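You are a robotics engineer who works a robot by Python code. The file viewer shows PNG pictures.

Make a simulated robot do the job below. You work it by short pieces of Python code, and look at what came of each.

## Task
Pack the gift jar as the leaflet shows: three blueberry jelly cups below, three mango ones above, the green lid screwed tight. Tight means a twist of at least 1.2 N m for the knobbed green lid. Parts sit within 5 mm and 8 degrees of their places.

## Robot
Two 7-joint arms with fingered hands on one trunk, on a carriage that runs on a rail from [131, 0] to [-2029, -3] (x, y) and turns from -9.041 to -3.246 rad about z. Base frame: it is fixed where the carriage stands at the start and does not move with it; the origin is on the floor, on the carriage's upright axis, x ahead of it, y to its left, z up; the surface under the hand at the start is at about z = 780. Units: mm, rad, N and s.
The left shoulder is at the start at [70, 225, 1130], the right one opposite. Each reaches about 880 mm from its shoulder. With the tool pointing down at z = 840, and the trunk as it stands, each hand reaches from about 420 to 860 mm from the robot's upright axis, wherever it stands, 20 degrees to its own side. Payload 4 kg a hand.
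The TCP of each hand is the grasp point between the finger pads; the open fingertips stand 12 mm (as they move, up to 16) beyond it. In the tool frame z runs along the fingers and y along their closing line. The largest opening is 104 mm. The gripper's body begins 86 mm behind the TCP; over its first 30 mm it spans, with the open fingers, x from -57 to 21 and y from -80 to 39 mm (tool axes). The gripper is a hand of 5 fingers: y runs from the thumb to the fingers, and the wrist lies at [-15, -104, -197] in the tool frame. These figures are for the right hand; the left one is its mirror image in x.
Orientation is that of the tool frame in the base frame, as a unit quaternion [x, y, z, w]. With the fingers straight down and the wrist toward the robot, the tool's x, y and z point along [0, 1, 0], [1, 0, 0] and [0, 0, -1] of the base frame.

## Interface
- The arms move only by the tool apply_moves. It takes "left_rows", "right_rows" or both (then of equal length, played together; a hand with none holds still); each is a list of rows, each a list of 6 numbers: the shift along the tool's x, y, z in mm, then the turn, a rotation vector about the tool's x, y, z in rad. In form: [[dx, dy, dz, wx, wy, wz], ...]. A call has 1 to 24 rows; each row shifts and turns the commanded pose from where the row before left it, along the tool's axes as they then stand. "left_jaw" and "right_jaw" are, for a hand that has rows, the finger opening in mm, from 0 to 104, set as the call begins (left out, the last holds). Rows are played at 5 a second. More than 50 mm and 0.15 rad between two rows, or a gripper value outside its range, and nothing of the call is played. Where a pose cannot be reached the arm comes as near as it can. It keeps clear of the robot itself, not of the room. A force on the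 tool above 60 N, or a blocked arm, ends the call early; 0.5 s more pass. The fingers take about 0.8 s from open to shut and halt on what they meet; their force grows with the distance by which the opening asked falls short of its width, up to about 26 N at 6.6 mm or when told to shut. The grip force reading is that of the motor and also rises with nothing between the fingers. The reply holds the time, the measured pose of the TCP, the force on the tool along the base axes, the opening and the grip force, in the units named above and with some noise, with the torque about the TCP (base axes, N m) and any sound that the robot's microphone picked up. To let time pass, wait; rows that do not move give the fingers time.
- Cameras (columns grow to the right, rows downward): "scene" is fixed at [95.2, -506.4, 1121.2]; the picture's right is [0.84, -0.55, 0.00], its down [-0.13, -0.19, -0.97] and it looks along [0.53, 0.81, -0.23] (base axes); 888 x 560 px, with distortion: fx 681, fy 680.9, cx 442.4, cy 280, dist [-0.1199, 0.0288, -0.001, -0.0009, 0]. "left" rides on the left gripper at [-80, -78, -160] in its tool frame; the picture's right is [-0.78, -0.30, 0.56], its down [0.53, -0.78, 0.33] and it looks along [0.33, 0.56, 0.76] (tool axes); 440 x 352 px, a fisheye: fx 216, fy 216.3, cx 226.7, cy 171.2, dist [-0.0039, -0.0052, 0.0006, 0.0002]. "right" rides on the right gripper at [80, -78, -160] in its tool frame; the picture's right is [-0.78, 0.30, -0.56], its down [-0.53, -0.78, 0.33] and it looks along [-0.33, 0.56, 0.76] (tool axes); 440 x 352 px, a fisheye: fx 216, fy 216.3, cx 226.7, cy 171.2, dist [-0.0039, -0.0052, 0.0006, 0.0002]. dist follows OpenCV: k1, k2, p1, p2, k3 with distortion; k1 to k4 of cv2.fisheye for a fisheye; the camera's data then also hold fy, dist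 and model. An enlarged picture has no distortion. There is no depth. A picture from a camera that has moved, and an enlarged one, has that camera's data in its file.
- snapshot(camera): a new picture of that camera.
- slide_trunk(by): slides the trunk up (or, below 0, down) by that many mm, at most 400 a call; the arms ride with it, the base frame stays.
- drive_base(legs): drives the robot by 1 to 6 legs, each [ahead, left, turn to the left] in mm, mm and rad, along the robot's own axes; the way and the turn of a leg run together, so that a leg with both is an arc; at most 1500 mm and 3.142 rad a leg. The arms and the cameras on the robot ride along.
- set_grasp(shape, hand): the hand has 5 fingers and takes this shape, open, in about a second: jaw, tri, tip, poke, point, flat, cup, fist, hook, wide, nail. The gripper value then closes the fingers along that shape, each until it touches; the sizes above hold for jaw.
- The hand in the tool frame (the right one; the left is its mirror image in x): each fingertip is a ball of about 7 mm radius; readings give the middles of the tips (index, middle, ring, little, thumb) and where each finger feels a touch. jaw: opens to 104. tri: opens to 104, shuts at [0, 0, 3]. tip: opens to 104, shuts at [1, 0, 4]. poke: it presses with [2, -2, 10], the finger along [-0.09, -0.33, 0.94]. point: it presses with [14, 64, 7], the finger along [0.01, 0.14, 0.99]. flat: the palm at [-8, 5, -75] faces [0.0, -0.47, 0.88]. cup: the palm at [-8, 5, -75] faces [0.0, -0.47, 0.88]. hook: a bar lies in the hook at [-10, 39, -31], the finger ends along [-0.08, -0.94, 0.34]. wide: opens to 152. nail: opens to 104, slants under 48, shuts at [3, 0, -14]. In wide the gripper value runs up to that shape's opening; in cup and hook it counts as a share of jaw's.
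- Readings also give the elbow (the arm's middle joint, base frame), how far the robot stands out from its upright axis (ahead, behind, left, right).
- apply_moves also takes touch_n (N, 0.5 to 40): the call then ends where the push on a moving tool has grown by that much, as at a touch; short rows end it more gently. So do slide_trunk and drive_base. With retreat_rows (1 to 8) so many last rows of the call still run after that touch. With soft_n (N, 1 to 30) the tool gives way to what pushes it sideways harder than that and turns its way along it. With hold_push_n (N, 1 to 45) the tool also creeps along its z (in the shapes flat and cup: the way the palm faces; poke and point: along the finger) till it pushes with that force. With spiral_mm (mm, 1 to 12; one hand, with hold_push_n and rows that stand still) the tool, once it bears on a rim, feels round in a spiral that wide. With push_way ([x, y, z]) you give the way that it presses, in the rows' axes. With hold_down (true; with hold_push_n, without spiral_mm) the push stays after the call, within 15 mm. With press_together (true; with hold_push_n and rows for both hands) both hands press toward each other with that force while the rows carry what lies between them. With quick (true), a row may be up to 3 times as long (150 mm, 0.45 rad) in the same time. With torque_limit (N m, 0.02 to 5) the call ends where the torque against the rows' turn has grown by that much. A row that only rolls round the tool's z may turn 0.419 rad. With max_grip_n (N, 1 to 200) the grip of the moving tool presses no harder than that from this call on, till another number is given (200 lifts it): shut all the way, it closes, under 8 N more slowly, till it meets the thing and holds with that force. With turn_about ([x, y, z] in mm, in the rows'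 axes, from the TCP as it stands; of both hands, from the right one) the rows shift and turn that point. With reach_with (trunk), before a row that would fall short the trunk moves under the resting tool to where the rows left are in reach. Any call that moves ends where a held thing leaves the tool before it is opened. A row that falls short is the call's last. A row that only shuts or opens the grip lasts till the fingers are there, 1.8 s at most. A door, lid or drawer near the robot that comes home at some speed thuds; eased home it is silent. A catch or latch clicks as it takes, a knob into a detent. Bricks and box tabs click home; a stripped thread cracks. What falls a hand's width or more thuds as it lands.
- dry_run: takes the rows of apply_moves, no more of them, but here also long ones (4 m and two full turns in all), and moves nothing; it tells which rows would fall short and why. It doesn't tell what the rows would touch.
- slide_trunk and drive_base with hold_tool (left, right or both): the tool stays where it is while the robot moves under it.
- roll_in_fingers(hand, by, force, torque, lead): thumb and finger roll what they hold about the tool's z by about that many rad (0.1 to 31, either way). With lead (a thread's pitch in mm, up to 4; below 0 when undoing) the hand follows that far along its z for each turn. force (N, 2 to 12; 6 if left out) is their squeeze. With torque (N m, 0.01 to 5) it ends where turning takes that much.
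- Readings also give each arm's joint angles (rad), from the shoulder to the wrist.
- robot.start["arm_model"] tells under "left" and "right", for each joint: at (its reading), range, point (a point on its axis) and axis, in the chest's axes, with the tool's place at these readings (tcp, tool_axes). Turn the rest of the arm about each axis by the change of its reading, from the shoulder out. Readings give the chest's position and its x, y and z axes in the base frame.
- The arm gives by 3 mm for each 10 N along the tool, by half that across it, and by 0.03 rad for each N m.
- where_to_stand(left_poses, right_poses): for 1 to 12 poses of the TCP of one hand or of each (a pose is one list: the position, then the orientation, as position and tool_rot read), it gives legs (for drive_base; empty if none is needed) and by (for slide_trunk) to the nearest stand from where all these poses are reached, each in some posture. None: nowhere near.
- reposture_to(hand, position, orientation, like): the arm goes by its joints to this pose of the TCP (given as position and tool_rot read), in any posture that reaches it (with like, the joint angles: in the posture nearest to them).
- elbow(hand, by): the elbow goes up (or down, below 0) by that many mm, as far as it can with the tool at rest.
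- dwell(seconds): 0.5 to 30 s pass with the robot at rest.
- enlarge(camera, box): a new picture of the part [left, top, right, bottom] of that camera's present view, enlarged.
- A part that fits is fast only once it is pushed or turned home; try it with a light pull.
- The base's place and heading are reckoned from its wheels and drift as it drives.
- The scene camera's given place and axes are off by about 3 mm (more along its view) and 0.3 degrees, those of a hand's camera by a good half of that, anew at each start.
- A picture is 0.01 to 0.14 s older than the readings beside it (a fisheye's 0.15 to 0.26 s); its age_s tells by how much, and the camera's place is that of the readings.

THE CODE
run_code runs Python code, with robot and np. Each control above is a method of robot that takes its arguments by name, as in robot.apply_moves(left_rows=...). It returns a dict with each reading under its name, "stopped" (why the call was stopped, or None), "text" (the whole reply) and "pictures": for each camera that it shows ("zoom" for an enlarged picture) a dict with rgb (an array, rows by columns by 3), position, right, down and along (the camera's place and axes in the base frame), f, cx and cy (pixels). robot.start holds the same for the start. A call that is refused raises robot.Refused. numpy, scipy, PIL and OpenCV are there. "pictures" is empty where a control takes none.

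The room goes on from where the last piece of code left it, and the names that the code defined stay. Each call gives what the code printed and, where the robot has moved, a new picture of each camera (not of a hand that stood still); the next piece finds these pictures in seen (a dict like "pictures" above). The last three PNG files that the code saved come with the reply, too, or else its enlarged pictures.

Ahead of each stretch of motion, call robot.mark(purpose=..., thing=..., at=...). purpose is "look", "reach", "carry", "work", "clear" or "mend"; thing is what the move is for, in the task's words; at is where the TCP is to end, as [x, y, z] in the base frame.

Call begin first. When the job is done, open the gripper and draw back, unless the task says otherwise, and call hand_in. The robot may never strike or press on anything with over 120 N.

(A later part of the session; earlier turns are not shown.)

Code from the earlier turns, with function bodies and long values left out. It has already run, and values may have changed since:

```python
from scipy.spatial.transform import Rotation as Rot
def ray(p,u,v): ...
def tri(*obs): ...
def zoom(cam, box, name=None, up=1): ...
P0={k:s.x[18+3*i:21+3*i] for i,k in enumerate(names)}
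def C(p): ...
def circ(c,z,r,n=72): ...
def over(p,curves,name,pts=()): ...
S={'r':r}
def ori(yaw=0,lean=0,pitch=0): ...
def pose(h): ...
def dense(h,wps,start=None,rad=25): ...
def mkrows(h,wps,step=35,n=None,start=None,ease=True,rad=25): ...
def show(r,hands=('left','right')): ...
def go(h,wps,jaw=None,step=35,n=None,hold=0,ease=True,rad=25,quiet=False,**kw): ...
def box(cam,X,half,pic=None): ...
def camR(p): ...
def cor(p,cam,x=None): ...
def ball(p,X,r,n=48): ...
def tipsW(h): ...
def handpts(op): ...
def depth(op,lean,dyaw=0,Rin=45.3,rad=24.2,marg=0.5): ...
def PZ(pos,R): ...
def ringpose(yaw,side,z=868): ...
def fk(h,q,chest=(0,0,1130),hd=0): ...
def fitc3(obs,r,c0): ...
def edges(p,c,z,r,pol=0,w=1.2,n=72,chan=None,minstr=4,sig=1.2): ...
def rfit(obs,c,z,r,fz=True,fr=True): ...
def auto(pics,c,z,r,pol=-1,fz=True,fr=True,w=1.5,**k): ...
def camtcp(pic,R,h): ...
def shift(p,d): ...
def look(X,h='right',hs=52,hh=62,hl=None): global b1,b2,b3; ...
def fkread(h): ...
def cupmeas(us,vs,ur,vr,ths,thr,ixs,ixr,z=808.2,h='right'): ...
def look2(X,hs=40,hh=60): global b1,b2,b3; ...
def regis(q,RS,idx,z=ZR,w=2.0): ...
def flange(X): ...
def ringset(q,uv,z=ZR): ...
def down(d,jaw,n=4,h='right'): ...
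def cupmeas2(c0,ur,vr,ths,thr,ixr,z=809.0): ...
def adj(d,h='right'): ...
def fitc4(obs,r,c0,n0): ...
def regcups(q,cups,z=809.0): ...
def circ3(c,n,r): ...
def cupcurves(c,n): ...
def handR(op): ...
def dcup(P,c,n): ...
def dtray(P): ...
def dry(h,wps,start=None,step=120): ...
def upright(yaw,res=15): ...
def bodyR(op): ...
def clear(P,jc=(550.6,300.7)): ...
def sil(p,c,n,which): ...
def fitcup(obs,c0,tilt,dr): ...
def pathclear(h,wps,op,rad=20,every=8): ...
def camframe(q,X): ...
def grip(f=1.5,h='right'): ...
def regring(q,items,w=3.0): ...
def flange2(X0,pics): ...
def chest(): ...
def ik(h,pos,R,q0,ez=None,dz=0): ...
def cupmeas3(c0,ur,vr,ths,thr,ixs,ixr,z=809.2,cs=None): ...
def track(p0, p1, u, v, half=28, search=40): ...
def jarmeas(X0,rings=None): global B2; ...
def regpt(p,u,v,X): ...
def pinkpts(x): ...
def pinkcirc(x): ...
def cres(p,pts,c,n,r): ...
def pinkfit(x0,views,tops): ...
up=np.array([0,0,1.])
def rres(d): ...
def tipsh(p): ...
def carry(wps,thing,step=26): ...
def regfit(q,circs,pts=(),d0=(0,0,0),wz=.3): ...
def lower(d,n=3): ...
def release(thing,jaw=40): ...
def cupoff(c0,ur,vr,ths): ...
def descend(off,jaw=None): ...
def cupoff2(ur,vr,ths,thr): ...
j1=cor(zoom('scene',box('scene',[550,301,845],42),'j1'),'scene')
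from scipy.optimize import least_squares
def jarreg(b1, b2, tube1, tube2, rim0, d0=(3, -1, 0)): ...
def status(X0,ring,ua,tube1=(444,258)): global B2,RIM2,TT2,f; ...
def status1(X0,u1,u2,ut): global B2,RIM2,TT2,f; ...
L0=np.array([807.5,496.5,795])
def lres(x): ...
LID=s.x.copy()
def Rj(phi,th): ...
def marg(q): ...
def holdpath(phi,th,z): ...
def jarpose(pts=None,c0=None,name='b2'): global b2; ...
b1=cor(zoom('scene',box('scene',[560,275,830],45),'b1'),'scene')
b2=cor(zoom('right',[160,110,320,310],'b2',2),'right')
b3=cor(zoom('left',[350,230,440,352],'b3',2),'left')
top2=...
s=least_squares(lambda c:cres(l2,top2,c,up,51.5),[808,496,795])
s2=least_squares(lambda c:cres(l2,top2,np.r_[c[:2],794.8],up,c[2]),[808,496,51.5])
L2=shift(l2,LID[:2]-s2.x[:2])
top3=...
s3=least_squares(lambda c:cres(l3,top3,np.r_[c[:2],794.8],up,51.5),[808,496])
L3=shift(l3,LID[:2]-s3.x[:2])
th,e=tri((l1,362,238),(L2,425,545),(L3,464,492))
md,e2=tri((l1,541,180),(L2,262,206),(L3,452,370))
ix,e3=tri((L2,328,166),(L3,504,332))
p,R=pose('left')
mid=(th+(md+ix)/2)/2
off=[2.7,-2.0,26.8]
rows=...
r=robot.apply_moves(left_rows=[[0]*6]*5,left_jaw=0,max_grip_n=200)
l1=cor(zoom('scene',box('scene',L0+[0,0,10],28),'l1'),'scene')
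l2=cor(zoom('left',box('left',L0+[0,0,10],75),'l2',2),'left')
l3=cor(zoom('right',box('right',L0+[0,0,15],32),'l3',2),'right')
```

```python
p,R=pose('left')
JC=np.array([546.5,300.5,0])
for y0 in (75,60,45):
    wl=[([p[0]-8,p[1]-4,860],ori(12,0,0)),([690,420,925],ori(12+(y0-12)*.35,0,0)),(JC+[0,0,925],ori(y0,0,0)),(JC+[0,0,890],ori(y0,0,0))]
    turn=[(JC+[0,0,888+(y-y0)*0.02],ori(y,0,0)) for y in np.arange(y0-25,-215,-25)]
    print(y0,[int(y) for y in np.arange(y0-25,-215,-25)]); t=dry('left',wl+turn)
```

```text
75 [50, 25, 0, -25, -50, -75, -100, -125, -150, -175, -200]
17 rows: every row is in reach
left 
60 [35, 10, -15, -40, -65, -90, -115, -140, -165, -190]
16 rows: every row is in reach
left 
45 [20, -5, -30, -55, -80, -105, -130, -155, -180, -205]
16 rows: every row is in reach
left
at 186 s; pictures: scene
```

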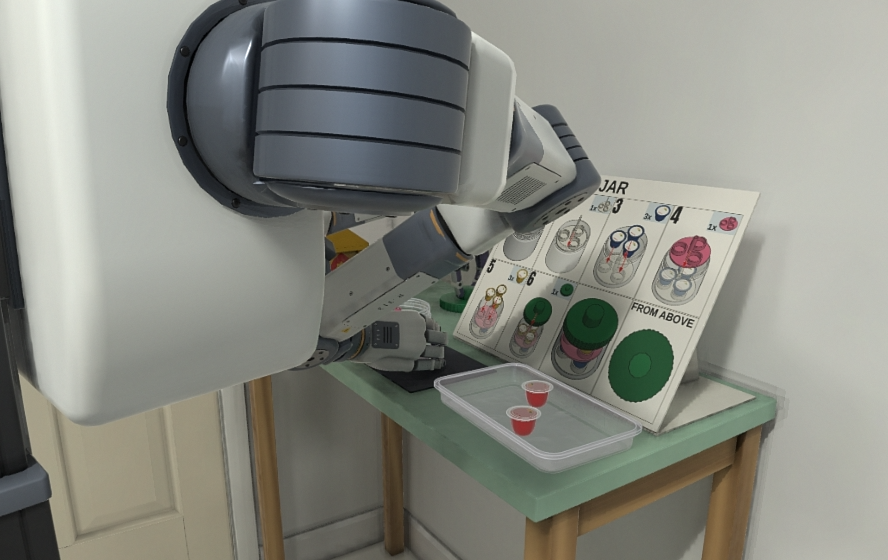

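```python
p,R=pose('left'); y0=70
robot.mark(purpose='carry',thing='knobbed green lid',at=[546,300,888])
wl=[([p[0]-6,p[1]-3,858],ori(12,0,0)),([690,420,922],ori(32,0,0)),(np.array([548,303,924.]),ori(y0-2,0,0)),(np.array([545.5,299.5,907.]),ori(y0,0,0))]
rows=[[0,0,-4,0,0,0]]+mkrows('left',wl,step=30,start=(p+R.apply([0,0,-4]),R),rad=18)+[[0.]*6]*4
print(len(rows))
r=robot.apply_moves(left_rows=rows); S['r']=r; show(r,('left','right'))
def lidlook():
    global b1,b2,b3
    b1=cor(zoom('scene',box('scene',[560,295,870],34),'b1'),'scene')
    b2=cor(zoom('right',[115,110,295,290],'b2',2),'right')
    b3=cor(zoom('left',[175,135,345,305],'b3',2),'left')
lidlook()
```

```text
20
t 190.4 stopped None
left [544.9, 298.8, 907.0] [0.171, 0.985, -0.002, 0.005] F [0.5, 0.9, -0.3] M [-0.01, -0.04, 0.0] gap 24.7 grip 18.0
   tips [-9.4, 17.8, 4.2] [0.2, -21.7, 2.2] q [1.546, 0.691, -1.616, 2.121, 1.066, -1.997, 2.334] elbow [358.6, 495.1, 1118.5]
right [544.3, 295.9, 824.5] [0.727, 0.409, 0.481, -0.27] F [0.4, -0.3, 0.8] M [0.0, 0.05, -0.03] gap 101.2 grip 25.8
   tips [4.6, 53.6, 3.8] [-1.0, -58.3, 2.2] q [1.447, -0.307, -2.238, 1.676, -2.857, 1.716, 0.459] elbow [523.2, -12.4, 1074.0]
   left_mean force [-0.09, -0.15, -0.12]
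   left_touch [[-6.8, 14.7, 4.8], [7.7, 15.9, 4.0], None, None, [-0.2, -18.3, 2.9]]
   right_mean force [-0.32, -0.22, 0.36]
   right_touch [[7.5, 41.6, -18.3], [-11.0, 44.3, 5.6], [-27.4, 42.8, 1.6], None, [1.3, -47.8, -18.1]]
   left joints allow a turn about the tool's z of [5.061, -0.698]
at 190 s; pictures: scene, left, b1.png, b2.png, b3.png
```

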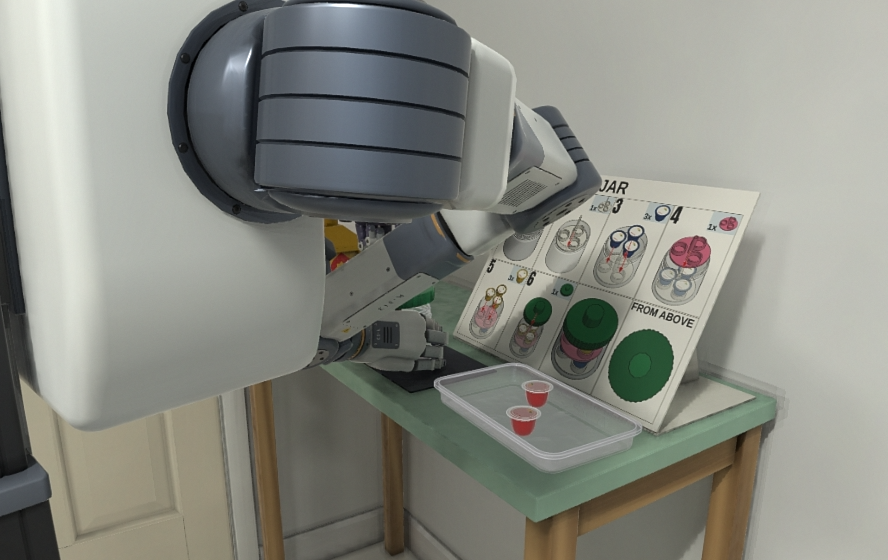

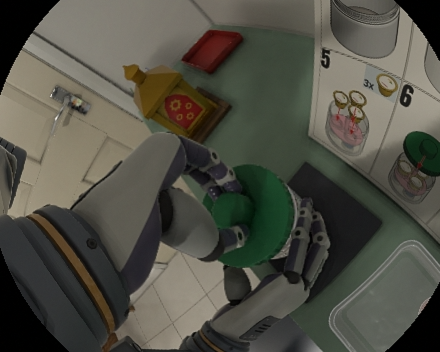

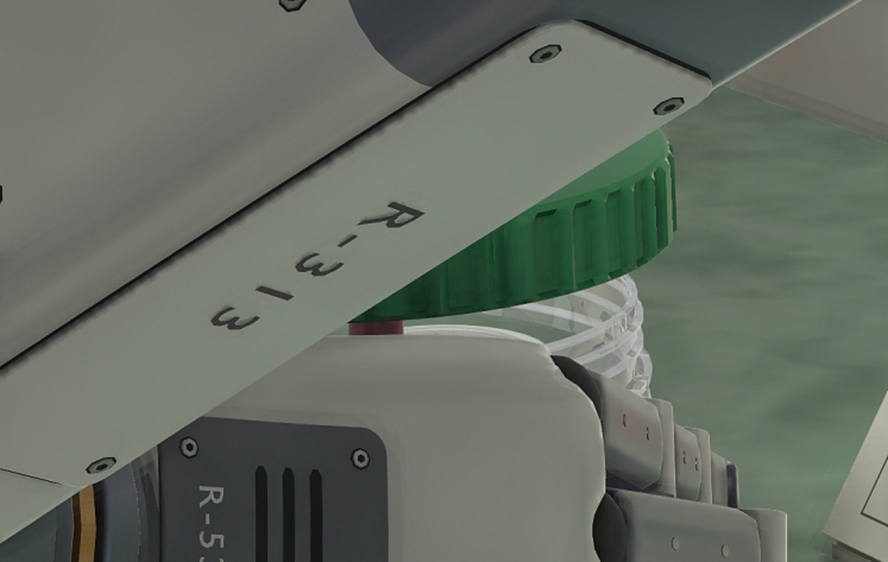

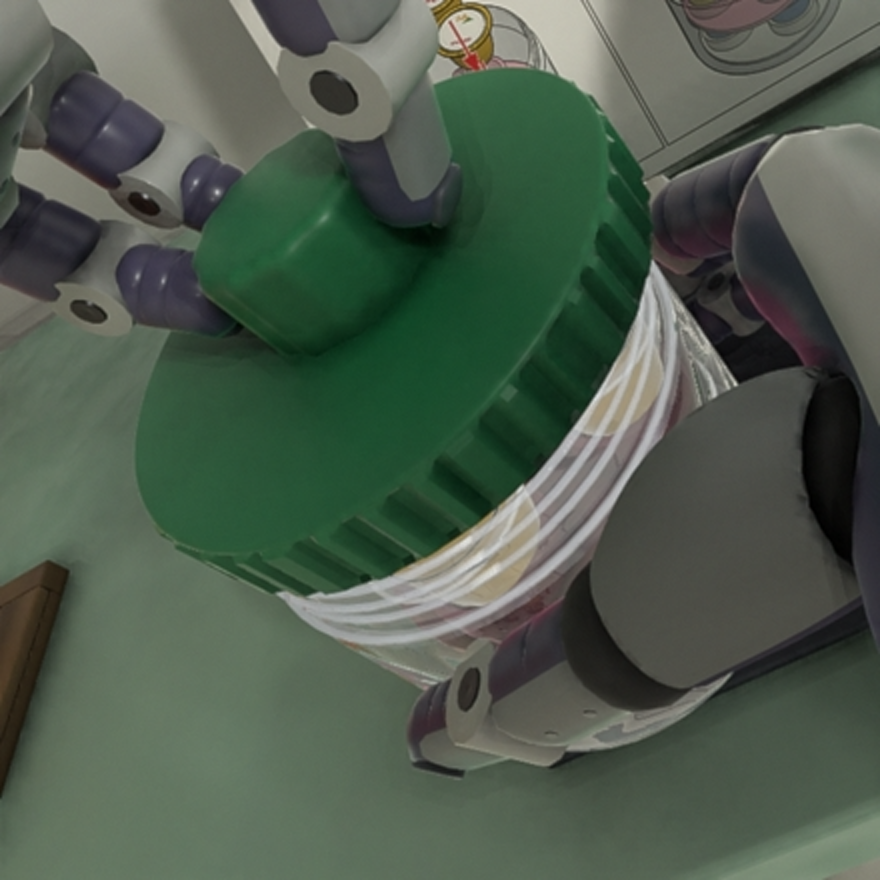

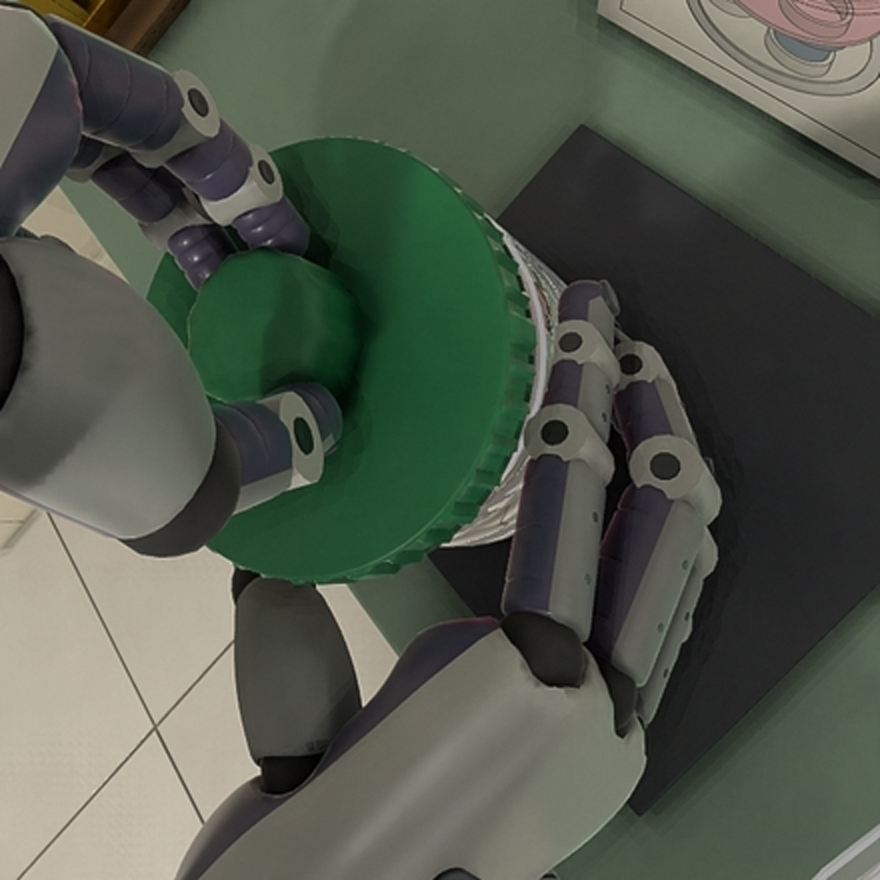

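```python
def ring3(x,dz,r,n=120):
    Rm=Rot.from_rotvec(np.radians([-x[4],x[3],0])); a=np.linspace(0,2*np.pi,n)
    return np.array(x[:3])+Rm.apply(np.stack([r*np.cos(a),r*np.sin(a),dz+0*a],1))
def cn(x,dz):
    n=Rot.from_rotvec(np.radians([-x[4],x[3],0])).apply([0,0,1.]); return np.array(x[:3])+n*dz,n
# thread rings from the earlier scene picture
Jo=np.array([548.54,301.08,862.36,0,0])
RINGS=[]
for pts in ([(443,248),(330,241),(560,236),(219,192),(666,190)],[(443,269),(330,262),(560,257),(216,212),(669,210)],[(443,289),(330,282),(560,277),(217,232),(669,230)],[(443,311),(330,304),(560,299),(211,252),(675,250)]):
    s=least_squares(lambda c:cres(j1,pts,np.r_[Jo[:2],c[0]],up,c[1]),[855,47]); RINGS.append((s.x[0]-862.36,s.x[1])); print(s.x,np.round(s.fun,2))
over(j1,[ring3(Jo,a,b) for a,b in RINGS],'o1')
Jx=np.array([545.5,301,864.3,0,0]); Lx=np.array([545,300,890,0,0.])
over(b2,[ring3(Jx,a,b) for a,b in RINGS]+[ring3(Lx,0,51.5),ring3(Lx,-14.8,51.8)],'o2')
```

```text
[861.84  47.36] [ 0.09 -0.06 -0.12 -0.3   0.35]
[857.64  48.08] [ 0.09 -0.06 -0.12 -0.27  0.32]
[853.39  48.05] [ 0.07 -0.05 -0.12 -0.33  0.39]
[849.19  49.41] [ 0.09 -0.06 -0.13 -0.3   0.37]
at 190 s; pictures: o1.png, o2.png
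```

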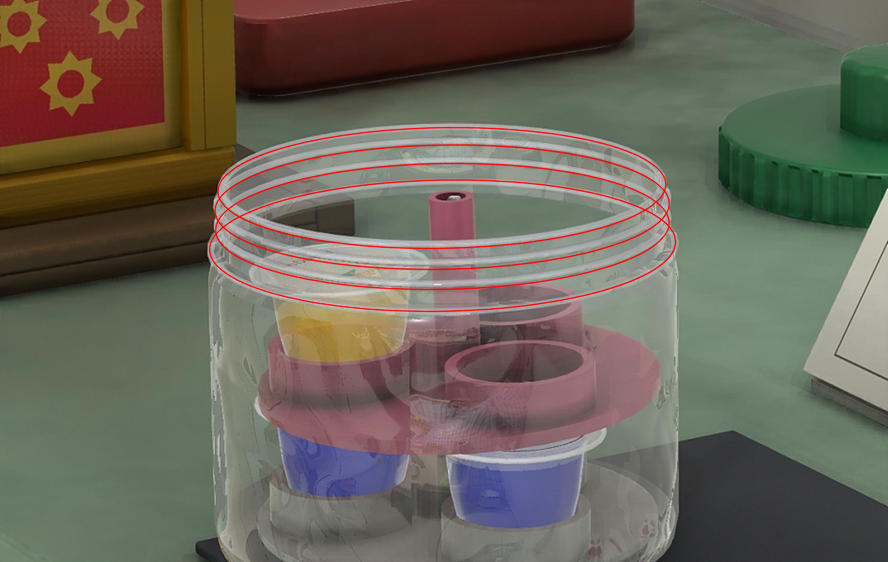

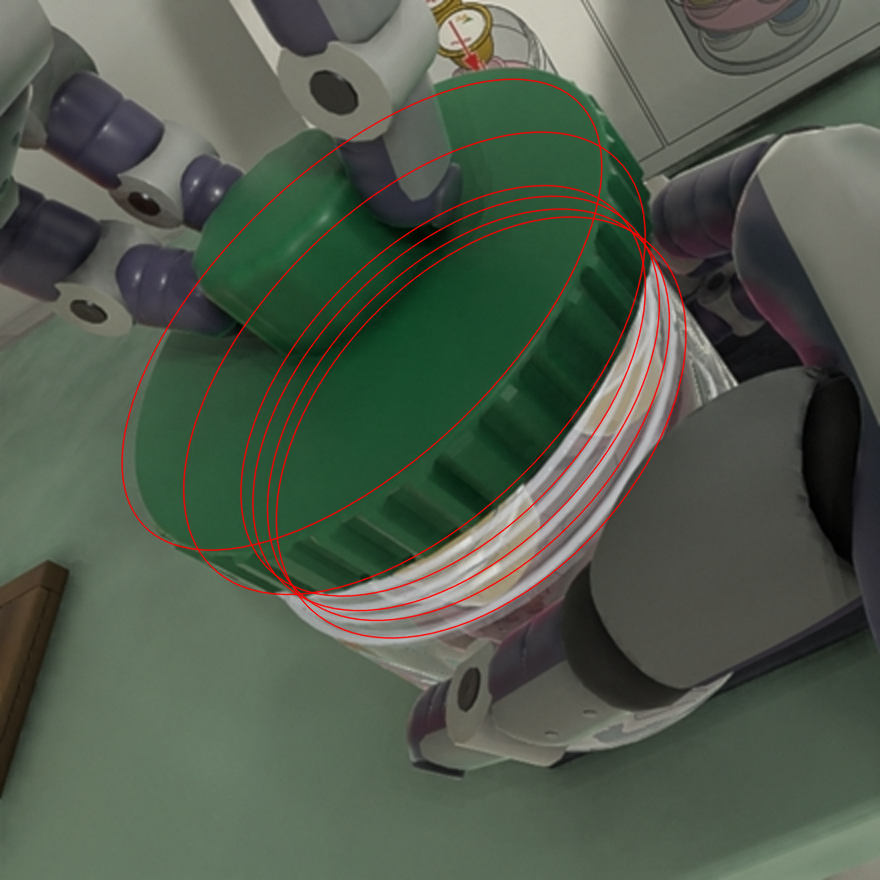

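```python
z2=cor(zoom('right',[165,155,270,260],'z2',2),'right')
z3=cor(zoom('left',[250,165,320,250],'z3',2),'left')
z1=cor(zoom('scene',box('scene',[580,283,862],16),'z1'),'scene')
```

```text
at 190 s; pictures: z2.png, z3.png, z1.png
```

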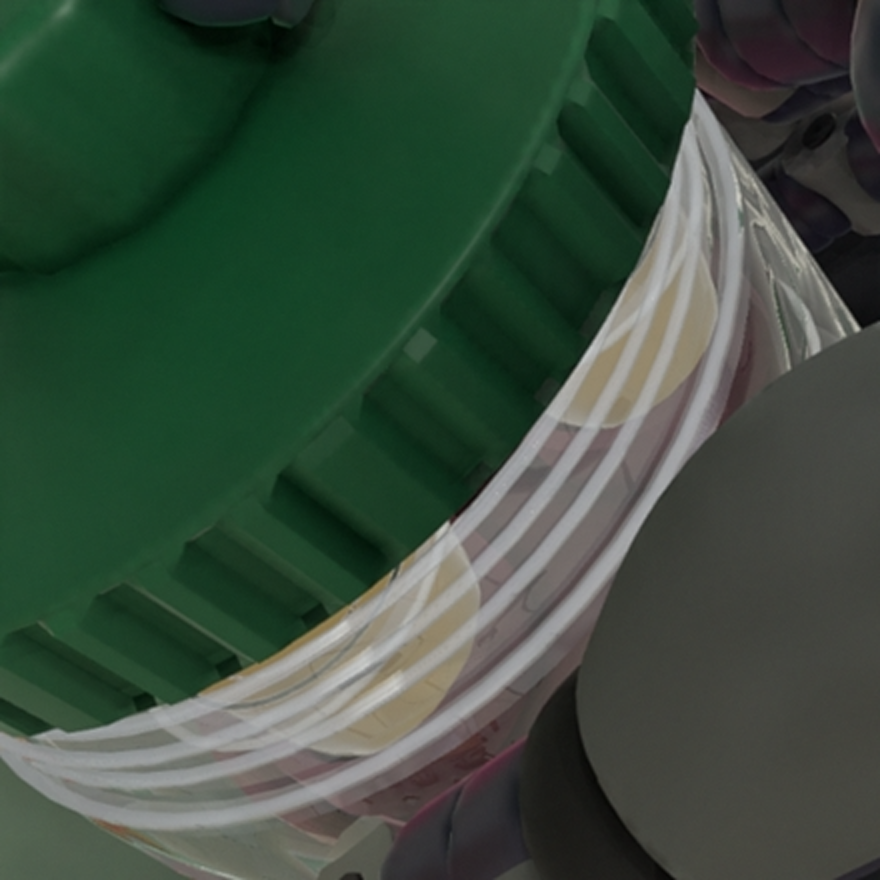

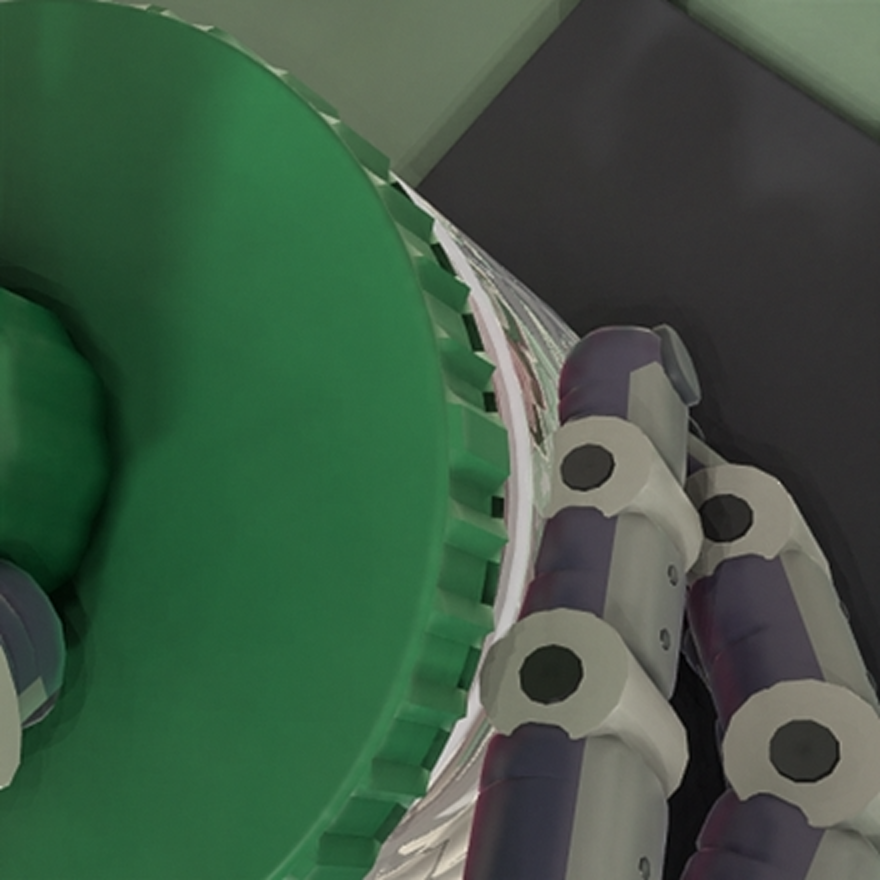

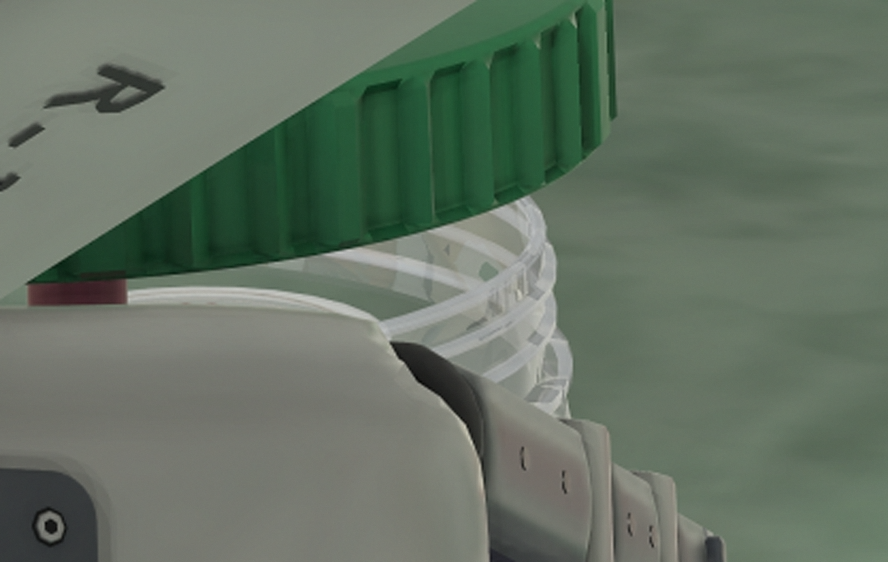

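```python
RINGS=[(-0.55,47.1),(-4.75,47.85),(-9.0,47.85),(-13.2,49.2)]
def jointfit(jobs,lobs,extra,J0,L0_):
    # obs: (picture, cam index, points, dz, r); cam 0 scene, 1 right, 2 left
    def res(x):
        sh=[np.zeros(3),x[10:13],x[13:16]]; o=list(.12*x[10:16])+[.3*(x[2]-862.4)]+list(.1*x[3:5])
        for X,obs in ((x[:5],jobs),(x[5:10],lobs)):
            for q,k,pts,dz,r in obs:
                c,n=cn(X,dz); o+=cres(shift(q,sh[k]),pts,c,n,r)
        for q,k,(u,v),P,w in extra:
            oo,dd=ray(shift(q,sh[k]),u,v); wv=P-oo; o+=list(w*(wv-dd*(wv@dd)))
        return o
    s=least_squares(res,list(J0)+list(L0_)+[0]*6,loss='soft_l1',f_scale=.3); x=s.x
    print('jar',x[:5],'lid',x[5:10],'shifts',x[10:],'rms',np.sqrt(np.mean(s.fun**2)).round(2))
    print('lid bottom - rim',cn(x[5:10],-14.8)[0]-x[:3],'tilt diff',x[8:10]-x[3:5]); return x
jobs=[(z2,1,[(100,740),(200,707),(280,667),(345,632),(480,507),(540,435),(615,335),(660,255)],*RINGS[0]),
      (z2,1,[(100,762),(200,741),(300,700),(370,658),(500,548),(560,470),(620,372),(668,270)],*RINGS[1]),
      (z2,1,[(120,780),(230,762),(320,725),(395,685),(520,580),(580,505),(640,405),(685,285)],*RINGS[2]),
      (z2,1,[(90,808),(170,820),(270,805),(380,765),(480,692),(570,605),(680,450),(725,330),(730,230),(715,150)],*RINGS[3]),
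      (z1,0,[(400,325),(460,304),(510,274),(537,238),(528,208)],*RINGS[0]),(z1,0,[(450,350),(510,320),(548,270)],*RINGS[1]),(z1,0,[(500,372),(548,325)],*RINGS[2]),(z1,0,[(566,365),(550,398)],*RINGS[3]),
      (z3,2,[(440,232),(480,295),(508,370),(522,450),(520,540),(505,610),(450,750)],*RINGS[3])]
lobs=[(b2,1,[(520,68),(470,73),(440,82),(165,343),(143,400),(135,455),(145,505),(172,540),(555,74),(585,97)],0,51.2),
      (z2,1,[(60,608),(190,540),(330,418),(440,298),(520,175),(575,60)],0,50.9),
      (z2,1,[(30,737),(110,721),(195,696),(290,642),(400,565),(500,470),(570,375),(630,275),(675,170),(695,90)],-14.8,51.6),
      (z1,0,[(40,284),(130,278),(250,264),(370,245),(470,217),(550,184),(600,147)],-14.8,51.6),(z1,0,[(350,82),(430,62),(510,35),(570,5)],0,51.2),(b1,0,[(668,135)],0,51.3),
      (b3,2,[(340,137),(290,143),(160,262),(148,296),(210,548),(250,572),(400,148),(450,185)],0,51.2),(z3,2,[(380,190),(425,300),(446,420),(440,560),(405,700),(340,800),(275,870)],0,50.9)]
extra=[(b3,2,(583,124),P0['m3'],.25),(b3,2,(640,814),P0['m2'],.25)]
x=jointfit(jobs,lobs,extra,[546,300.5,862.4,0,0],[547,300,890,0,0])
JX,LX=x[:5].copy(),x[5:10].copy()
cu=[ring3(JX,a,b) for a,b in RINGS]+[ring3(LX,0,51.2),ring3(LX,-14.8,51.6),ring3(LX,19.4,18)]
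over(shift(b2,x[10:13]),cu,'o2'); over(shift(b3,x[13:16]),cu,'o3'); over(z1,cu,'o1')
p,R=pose('left'); print('knob axis in tool',R.inv().apply(cn(LX,12)[0]-(p+x[13:16])),'tool z',R.apply([0,0,1]))
```

```text
jar [546.22 302.15 864.67   0.48  -0.52] lid [544.92 297.12 888.96  -1.96   1.49] shifts [ 1.04 -1.08 -1.53 -0.33 -0.97 -2.03] rms 0.37
lid bottom - rim [-0.79 -5.42  9.51] tilt diff [-2.44  2.01]
knob axis in tool [-0.04 -0.39  4.03] tool z [ 0.01 -0.01 -1.  ]
at 190 s; pictures: o2.png, o3.png, o1.png
```

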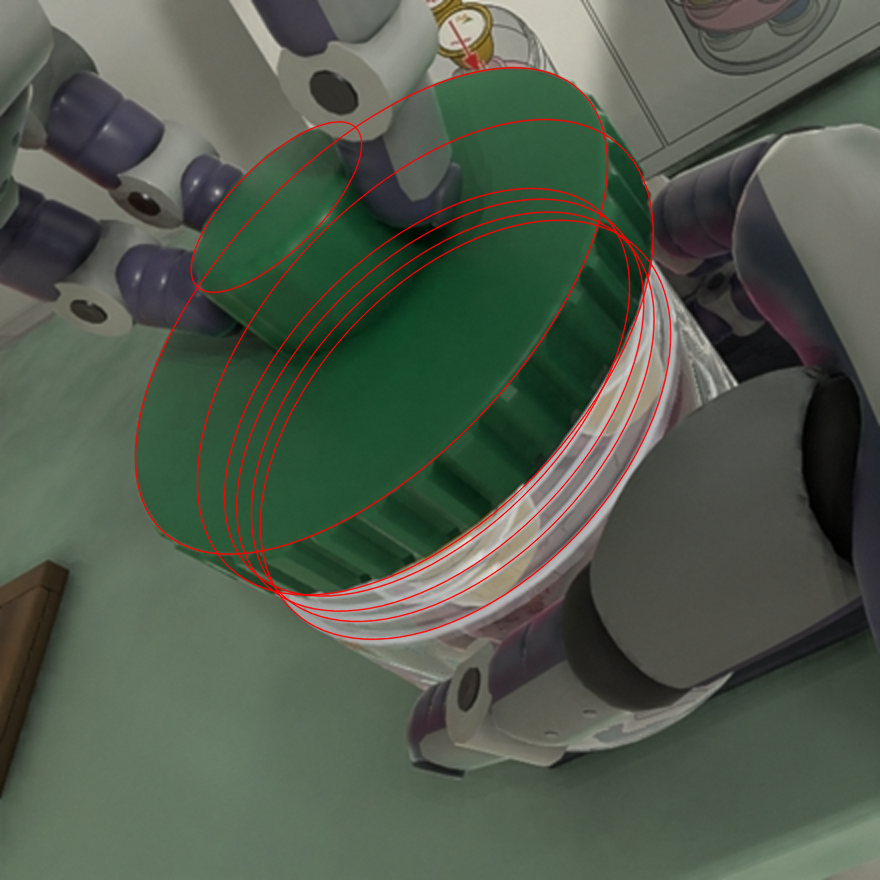

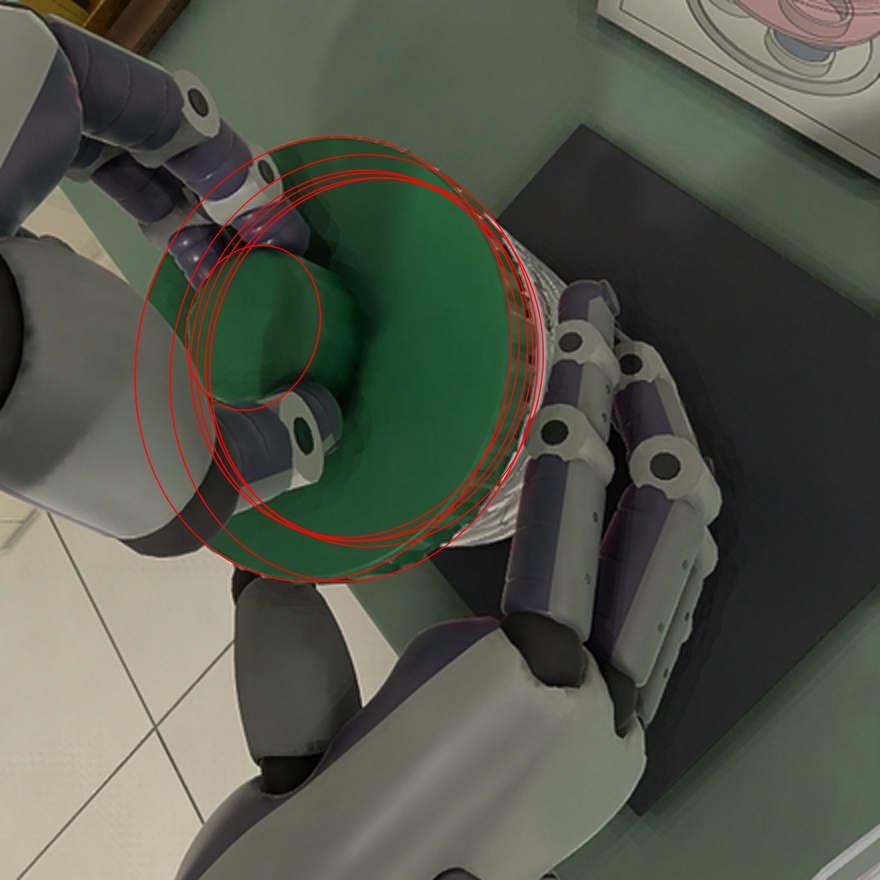

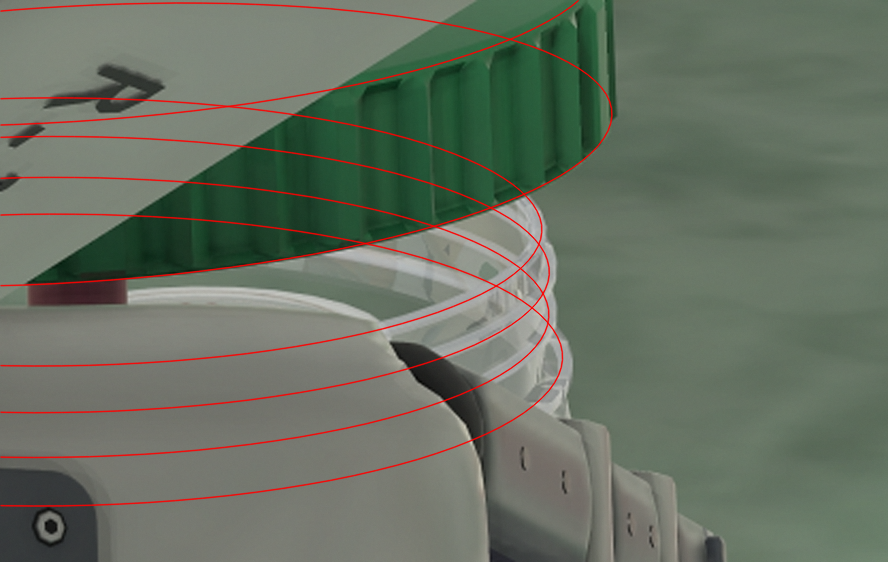

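```python
p,R=pose('left'); ptrue=p+x[13:16]
nl=cn(LX,0)[1]; nj=cn(np.r_[JX[:3],JX[3:5]*0.5],0)[1]
ax=np.cross(nl,nj); Rc=Rot.from_rotvec(ax); print(np.degrees(ax))
B=cn(LX,-14.8)[0]; w=ptrue-B
dp=(JX[:3]+[0,0,3.5]-B)+(Rc.apply(w)-w); print(dp)
r=go('left',[(p+dp*[1,1,.4],Rot.from_rotvec(ax)*R),(p+dp,Rc*R)],n=4,hold=4,rad=1)
lidlook()
z2=cor(zoom('right',[165,155,270,260],'b1',2),'right')
```

```text
[1.75 2.2  0.  ]
[ 1.98  4.48 -5.98]
t 192.1 stopped None
left [547.6, 303.2, 900.7] [0.171, 0.985, 0.012, -0.017] F [-0.2, 0.5, 0.1] M [-0.01, 0.06, 0.03] gap 25.5 grip 18.0
   tips [-8.1, 19.2, 3.9] [-1.1, -22.0, 2.6] q [1.648, 0.661, -1.745, 2.084, 1.129, -1.943, 2.342] elbow [362.7, 488.2, 1139.8]
   left_mean force [0.0, -0.09, -0.09]
   left_touch [[-5.8, 14.9, 2.9], [8.1, 16.1, 3.7], None, None, [0.2, -18.2, 2.8]]
   right_mean force [0.27, -0.13, 0.89]
   right_touch [[7.7, 43.0, -17.7], [-11.0, 44.8, 6.2], [-28.2, 42.5, 2.2], None, [1.4, -46.9, -17.8]]
   left joints allow a turn about the tool's z of [5.061, -0.698]
at 192 s; pictures: scene, left, b2.png, b3.png, b1.png
```

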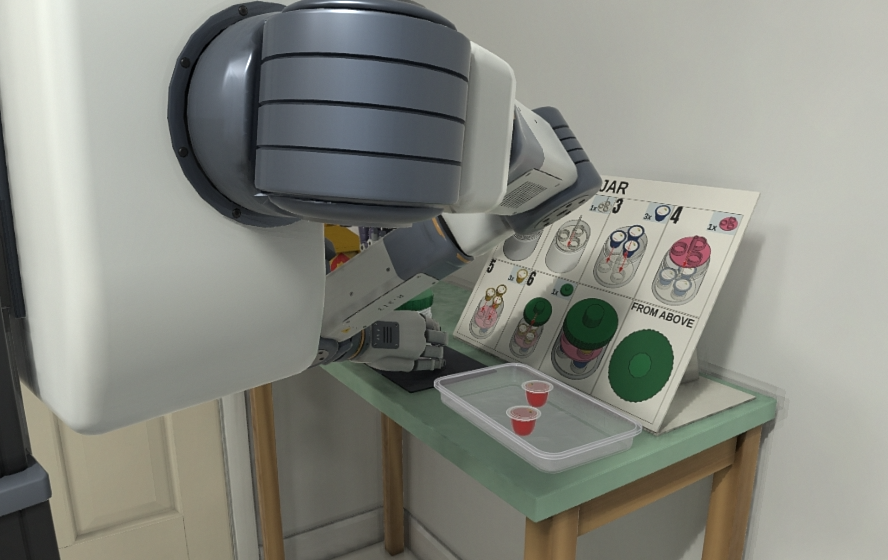

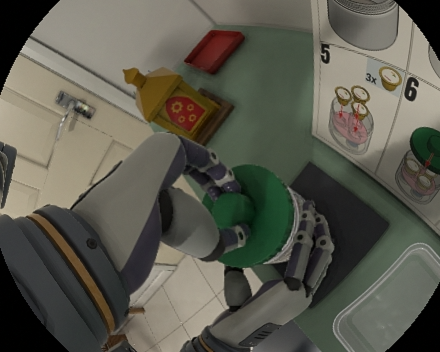

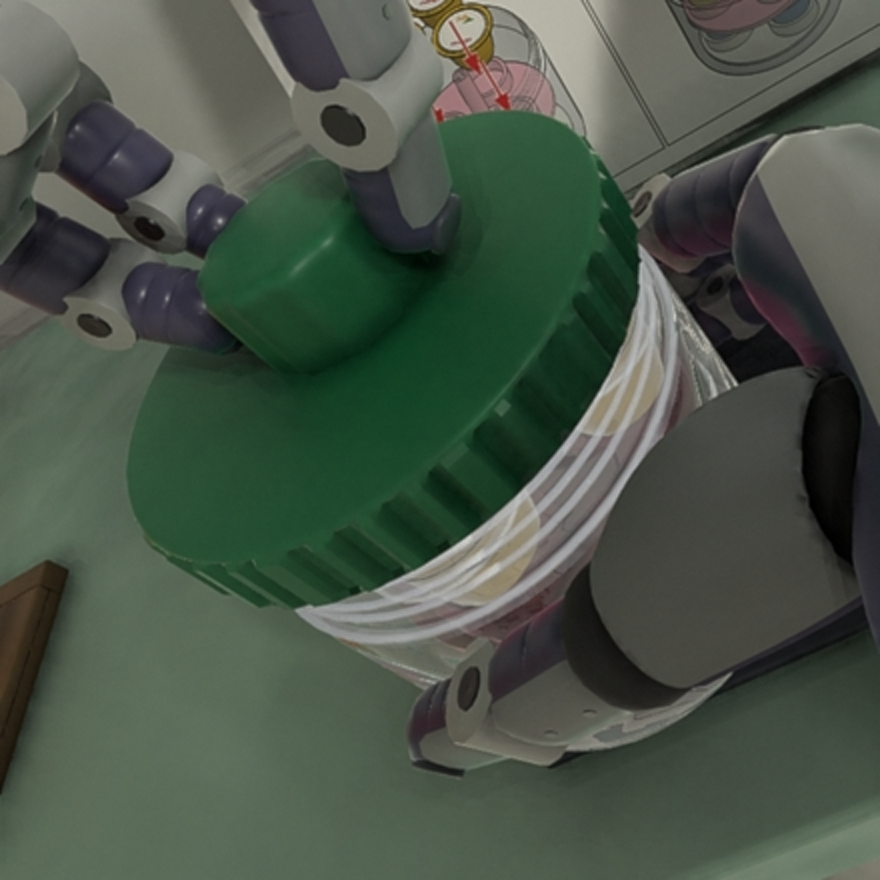

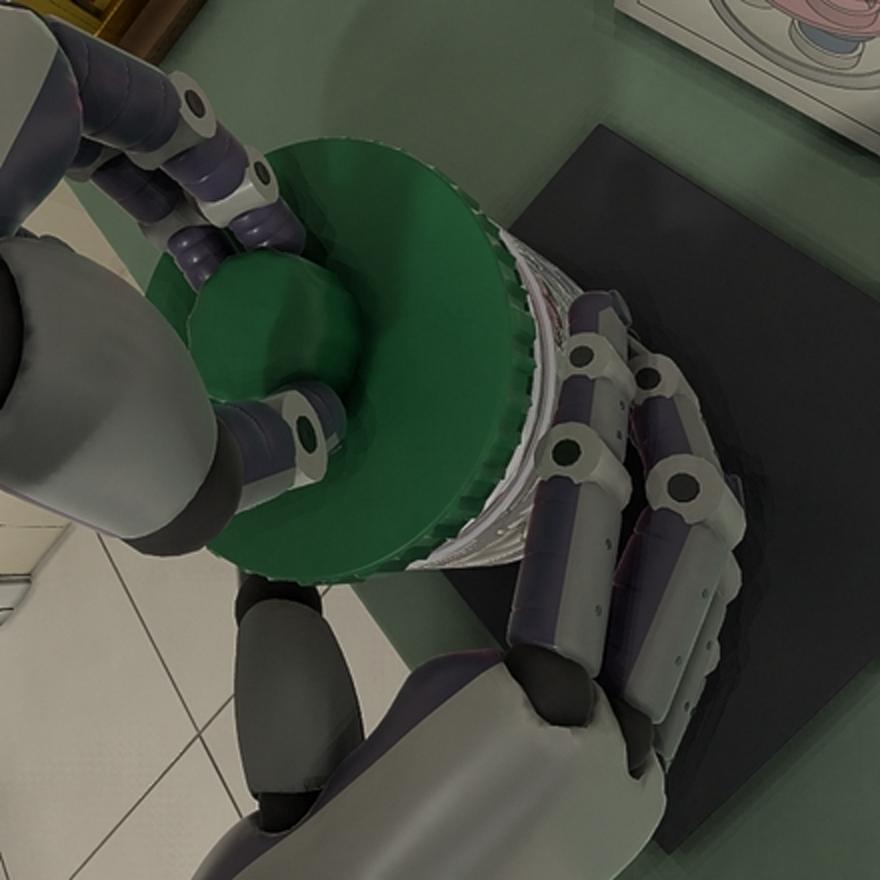

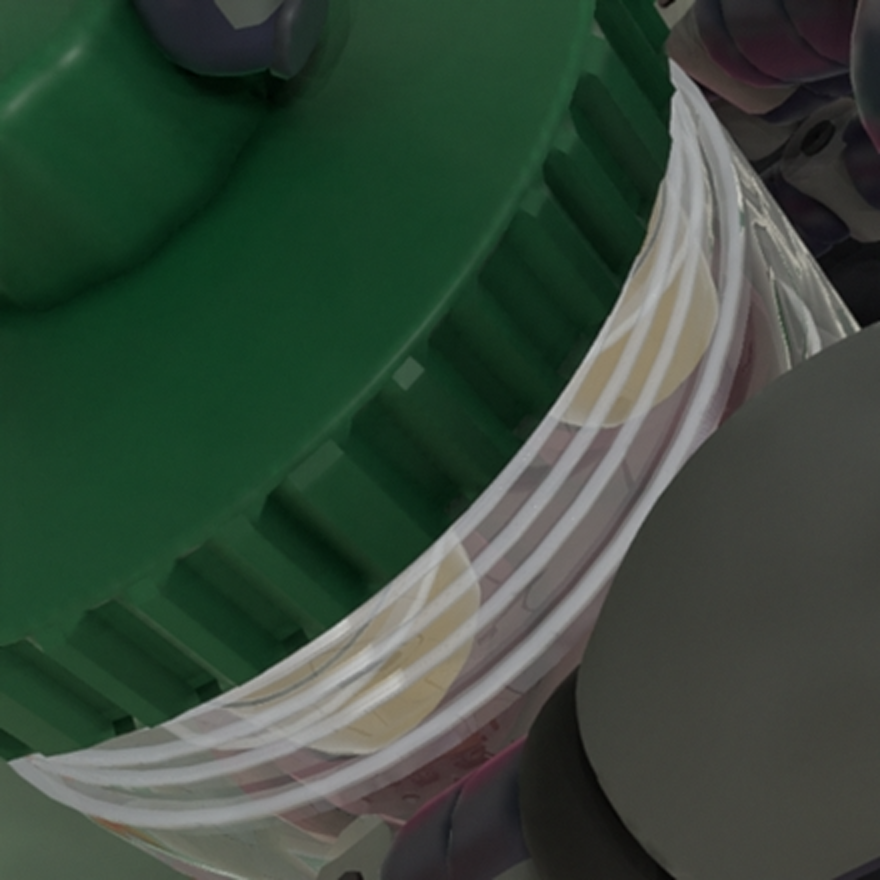

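```python
z3=cor(zoom('left',[245,170,325,260],'z3',2),'left')
z1=cor(zoom('scene',box('scene',[575,285,862],19),'z1'),'scene')
```

```text
at 192 s; pictures: z3.png, z1.png
```

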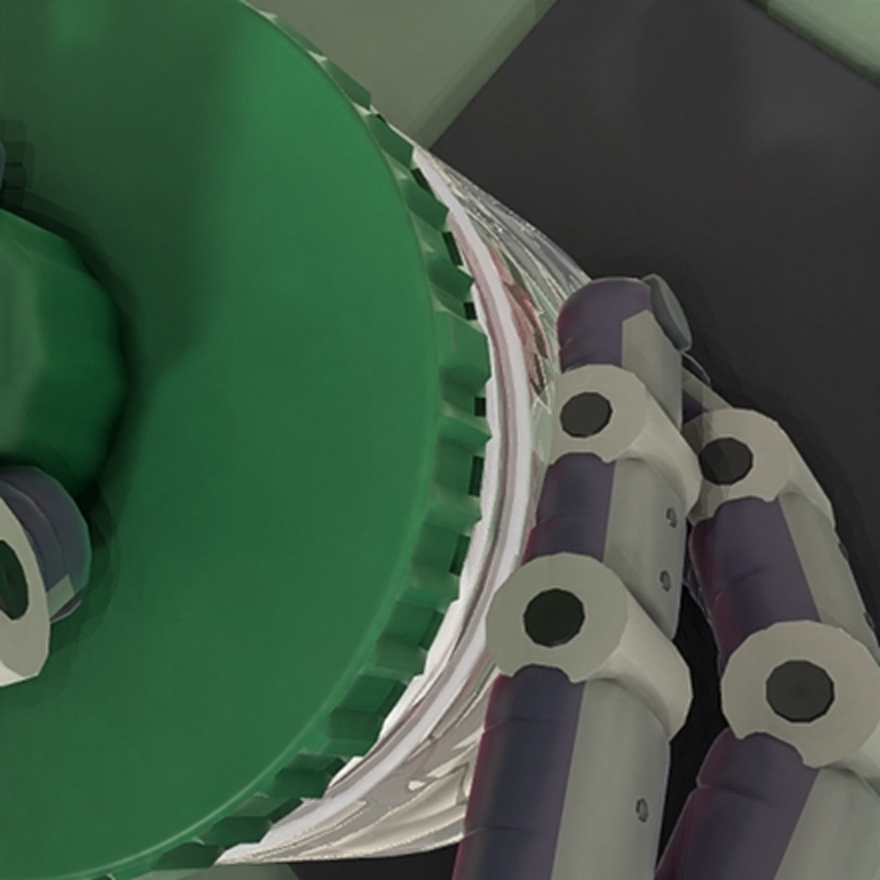

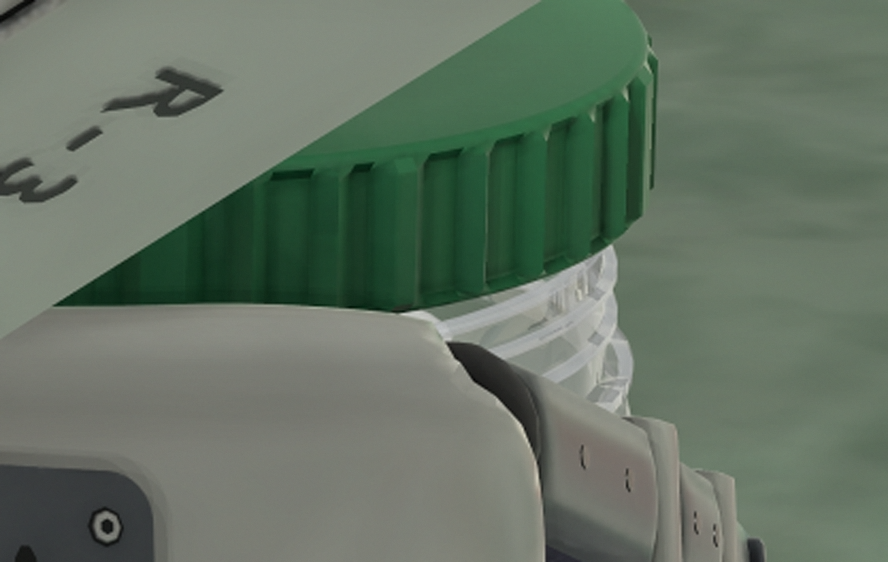

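```python
def sil(q,pts,c,n,r):
    o=[]
    for u,v in pts:
        oo,d=ray(q,u,v); g=np.cross(d,n); g/=np.linalg.norm(g); o.append(abs((c-oo)@g)-r)
    return o
def jointfit(jobs,lobs,extra,J0,L0_,zj=.3):
    def res(x):
        sh=[np.zeros(3),x[10:13],x[13:16]]; o=list(.12*x[10:16])+[zj*(x[2]-862.4)]+list(.1*x[3:5])
        for X,obs in ((x[:5],jobs),(x[5:10],lobs)):
            for q,k,pts,dz,r in obs:
                if dz is None: o+=sil(shift(q,sh[k]),pts,*cn(X,0),r)
                else: c,n=cn(X,dz); o+=cres(shift(q,sh[k]),pts,c,n,r)
        for q,k,(u,v),P,w in extra:
            oo,dd=ray(shift(q,sh[k]),u,v); wv=P-oo; o+=list(w*(wv-dd*(wv@dd)))
        return o
    s=least_squares(res,list(J0)+list(L0_)+[0]*6,loss='soft_l1',f_scale=.3); x=s.x
    print('jar',x[:5],'lid',x[5:10],'shifts',x[10:],'rms',np.sqrt(np.mean(s.fun**2)).round(2))
    print('lid bottom - rim',cn(x[5:10],-14.8)[0]-x[:3],'tilt diff',x[8:10]-x[3:5]); S['fun']=s.fun; return x
jobs=[(z2,1,[(200,707),(280,667),(345,632),(480,507),(540,435),(615,335),(660,250)],*RINGS[0]),
      (z2,1,[(100,762),(200,741),(300,700),(370,658),(500,548),(560,470),(620,372),(660,285),(685,190)],*RINGS[1]),
      (z2,1,[(120,780),(230,762),(320,725),(395,685),(520,580),(580,505),(640,405),(685,290),(698,210)],*RINGS[2]),
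      (z2,1,[(90,808),(170,820),(270,805),(380,765),(480,692),(570,605),(680,450),(725,330),(733,230),(715,140)],*RINGS[3]),
      (z2,1,[(750,170),(800,243),(858,328),(140,848),(195,877)],None,49.9),
      (z1,0,[(450,328),(520,305),(575,275)],*RINGS[0]),(z1,0,[(510,350),(570,318),(605,288)],*RINGS[1]),(z1,0,[(560,372),(607,330)],*RINGS[2]),(z1,0,[(627,365),(610,398)],*RINGS[3]),
      (z3,2,[(430,170),(480,255),(512,350),(523,440),(515,530),(470,650),(420,730),(360,795),(290,838)],*RINGS[3]),(z3,2,[(490,198),(585,277),(330,860),(420,852)],None,49.9)]
lobs=[(b2,1,[(510,111),(470,113),(440,123),(168,350),(140,405),(127,460),(133,505),(150,537),(550,119),(580,138)],0,51.0),
      (z2,1,[(60,620),(200,542),(330,430),(440,307),(520,190),(570,80)],0,50.7),
      (z2,1,[(30,758),(110,738),(195,706),(290,654),(400,570),(500,472),(570,380),(630,275),(665,175),(672,100)],-14.8,51.4),
      (b2,1,[(170,561),(255,604),(598,162),(626,203)],None,51.8),(z1,0,[(657,70),(653,185)],None,51.8),
      (z1,0,[(420,310),(490,294),(560,270),(615,240),(643,213)],-14.8,51.4),(z1,0,[(280,172),(400,156),(500,137),(590,108),(635,75),(648,40),(625,3)],0,51.0),
      (b3,2,[(340,138),(290,145),(160,262),(146,296),(210,548),(250,572),(400,151),(450,187)],0,51.0),(z3,2,[(350,110),(410,240),(435,360),(425,500),(385,620),(310,730),(210,820),(100,875)],0,50.7)]
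extra=[(b3,2,(600,124),P0['m3'],.25),(b3,2,(671,851),P0['m2'],.25)]
x=jointfit(jobs,lobs,extra,JX,[546.2,302.1,883,0,0]); print(np.round(S['fun'],1))
JX,LX=x[:5].copy(),x[5:10].copy()
cu=[ring3(JX,a,b) for a,b in RINGS]+[ring3(LX,0,51.0),ring3(LX,-14.8,51.4),ring3(LX,19.4,18)]
over(shift(z2,x[10:13]),cu,'o2'); over(shift(z3,x[13:16]),cu,'o3'); over(z1,cu,'o1')
```

```text
jar [546.58 302.06 864.56  -0.03  -0.56] lid [546.94 302.08 883.42   0.91  -1.47] shifts [ 1.35 -1.13 -1.58 -0.85 -2.29 -0.01] rms 0.36
lid bottom - rim [0.13 0.4  4.06] tilt diff [ 0.93 -0.91]
[ 0.2 -0.1 -0.2 -0.1 -0.3 -0.   0.6 -0.  -0.1  0.1 -0.1  0.3 -0.1 -0.   1.1  2.1  0.1 -0.3 -0.3 -0.3 -0.1 -0.4 -0.5 -0.1  0.5  0.  -0.2 -0.4 -0.1 -0.  -0.2
 -0.4 -0.3 -0.1  0.3  0.5  0.7  1.1  0.7  0.6  0.7  0.6  0.2 -0.2 -0.2 -0.   0.2 -0.3 -0.6  0.1  0.1  0.2 -0.4 -0.6 -0.2 -0.2 -0.1  0.2  0.5  0.5 -0.  -0.
  0.1  0.1 -0.4 -0.2  0.3  0.3  0.  -1.3 -0.2 -0.5 -0.1  0.3 -0.1 -0.   0.2  0.1 -0.2  0.  -0.2  0.1  0.4  0.4  0.  -0.1 -0.1 -0.   0.3 -0.1 -0.1 -0.2 -0.3
 -0.1 -0.1  0.1  0.2  0.   0.3 -0.8 -0.4  0.   0.1  0.  -0.  -0.1 -0.1 -0.1  0.1  0.1 -0.1  0.   0.3  0.2 -0.  -0.2  0.2  0.1 -0.1 -0.   0.   0.3  0.2 -0.2
 -0.1 -0.3  0.1  0.2  0.2 -0.2 -0.2  0.2  0.1 -0.   0.  -0.3 -0.2  0.1]
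at 192 s; pictures: o2.png, o3.png, o1.png
```

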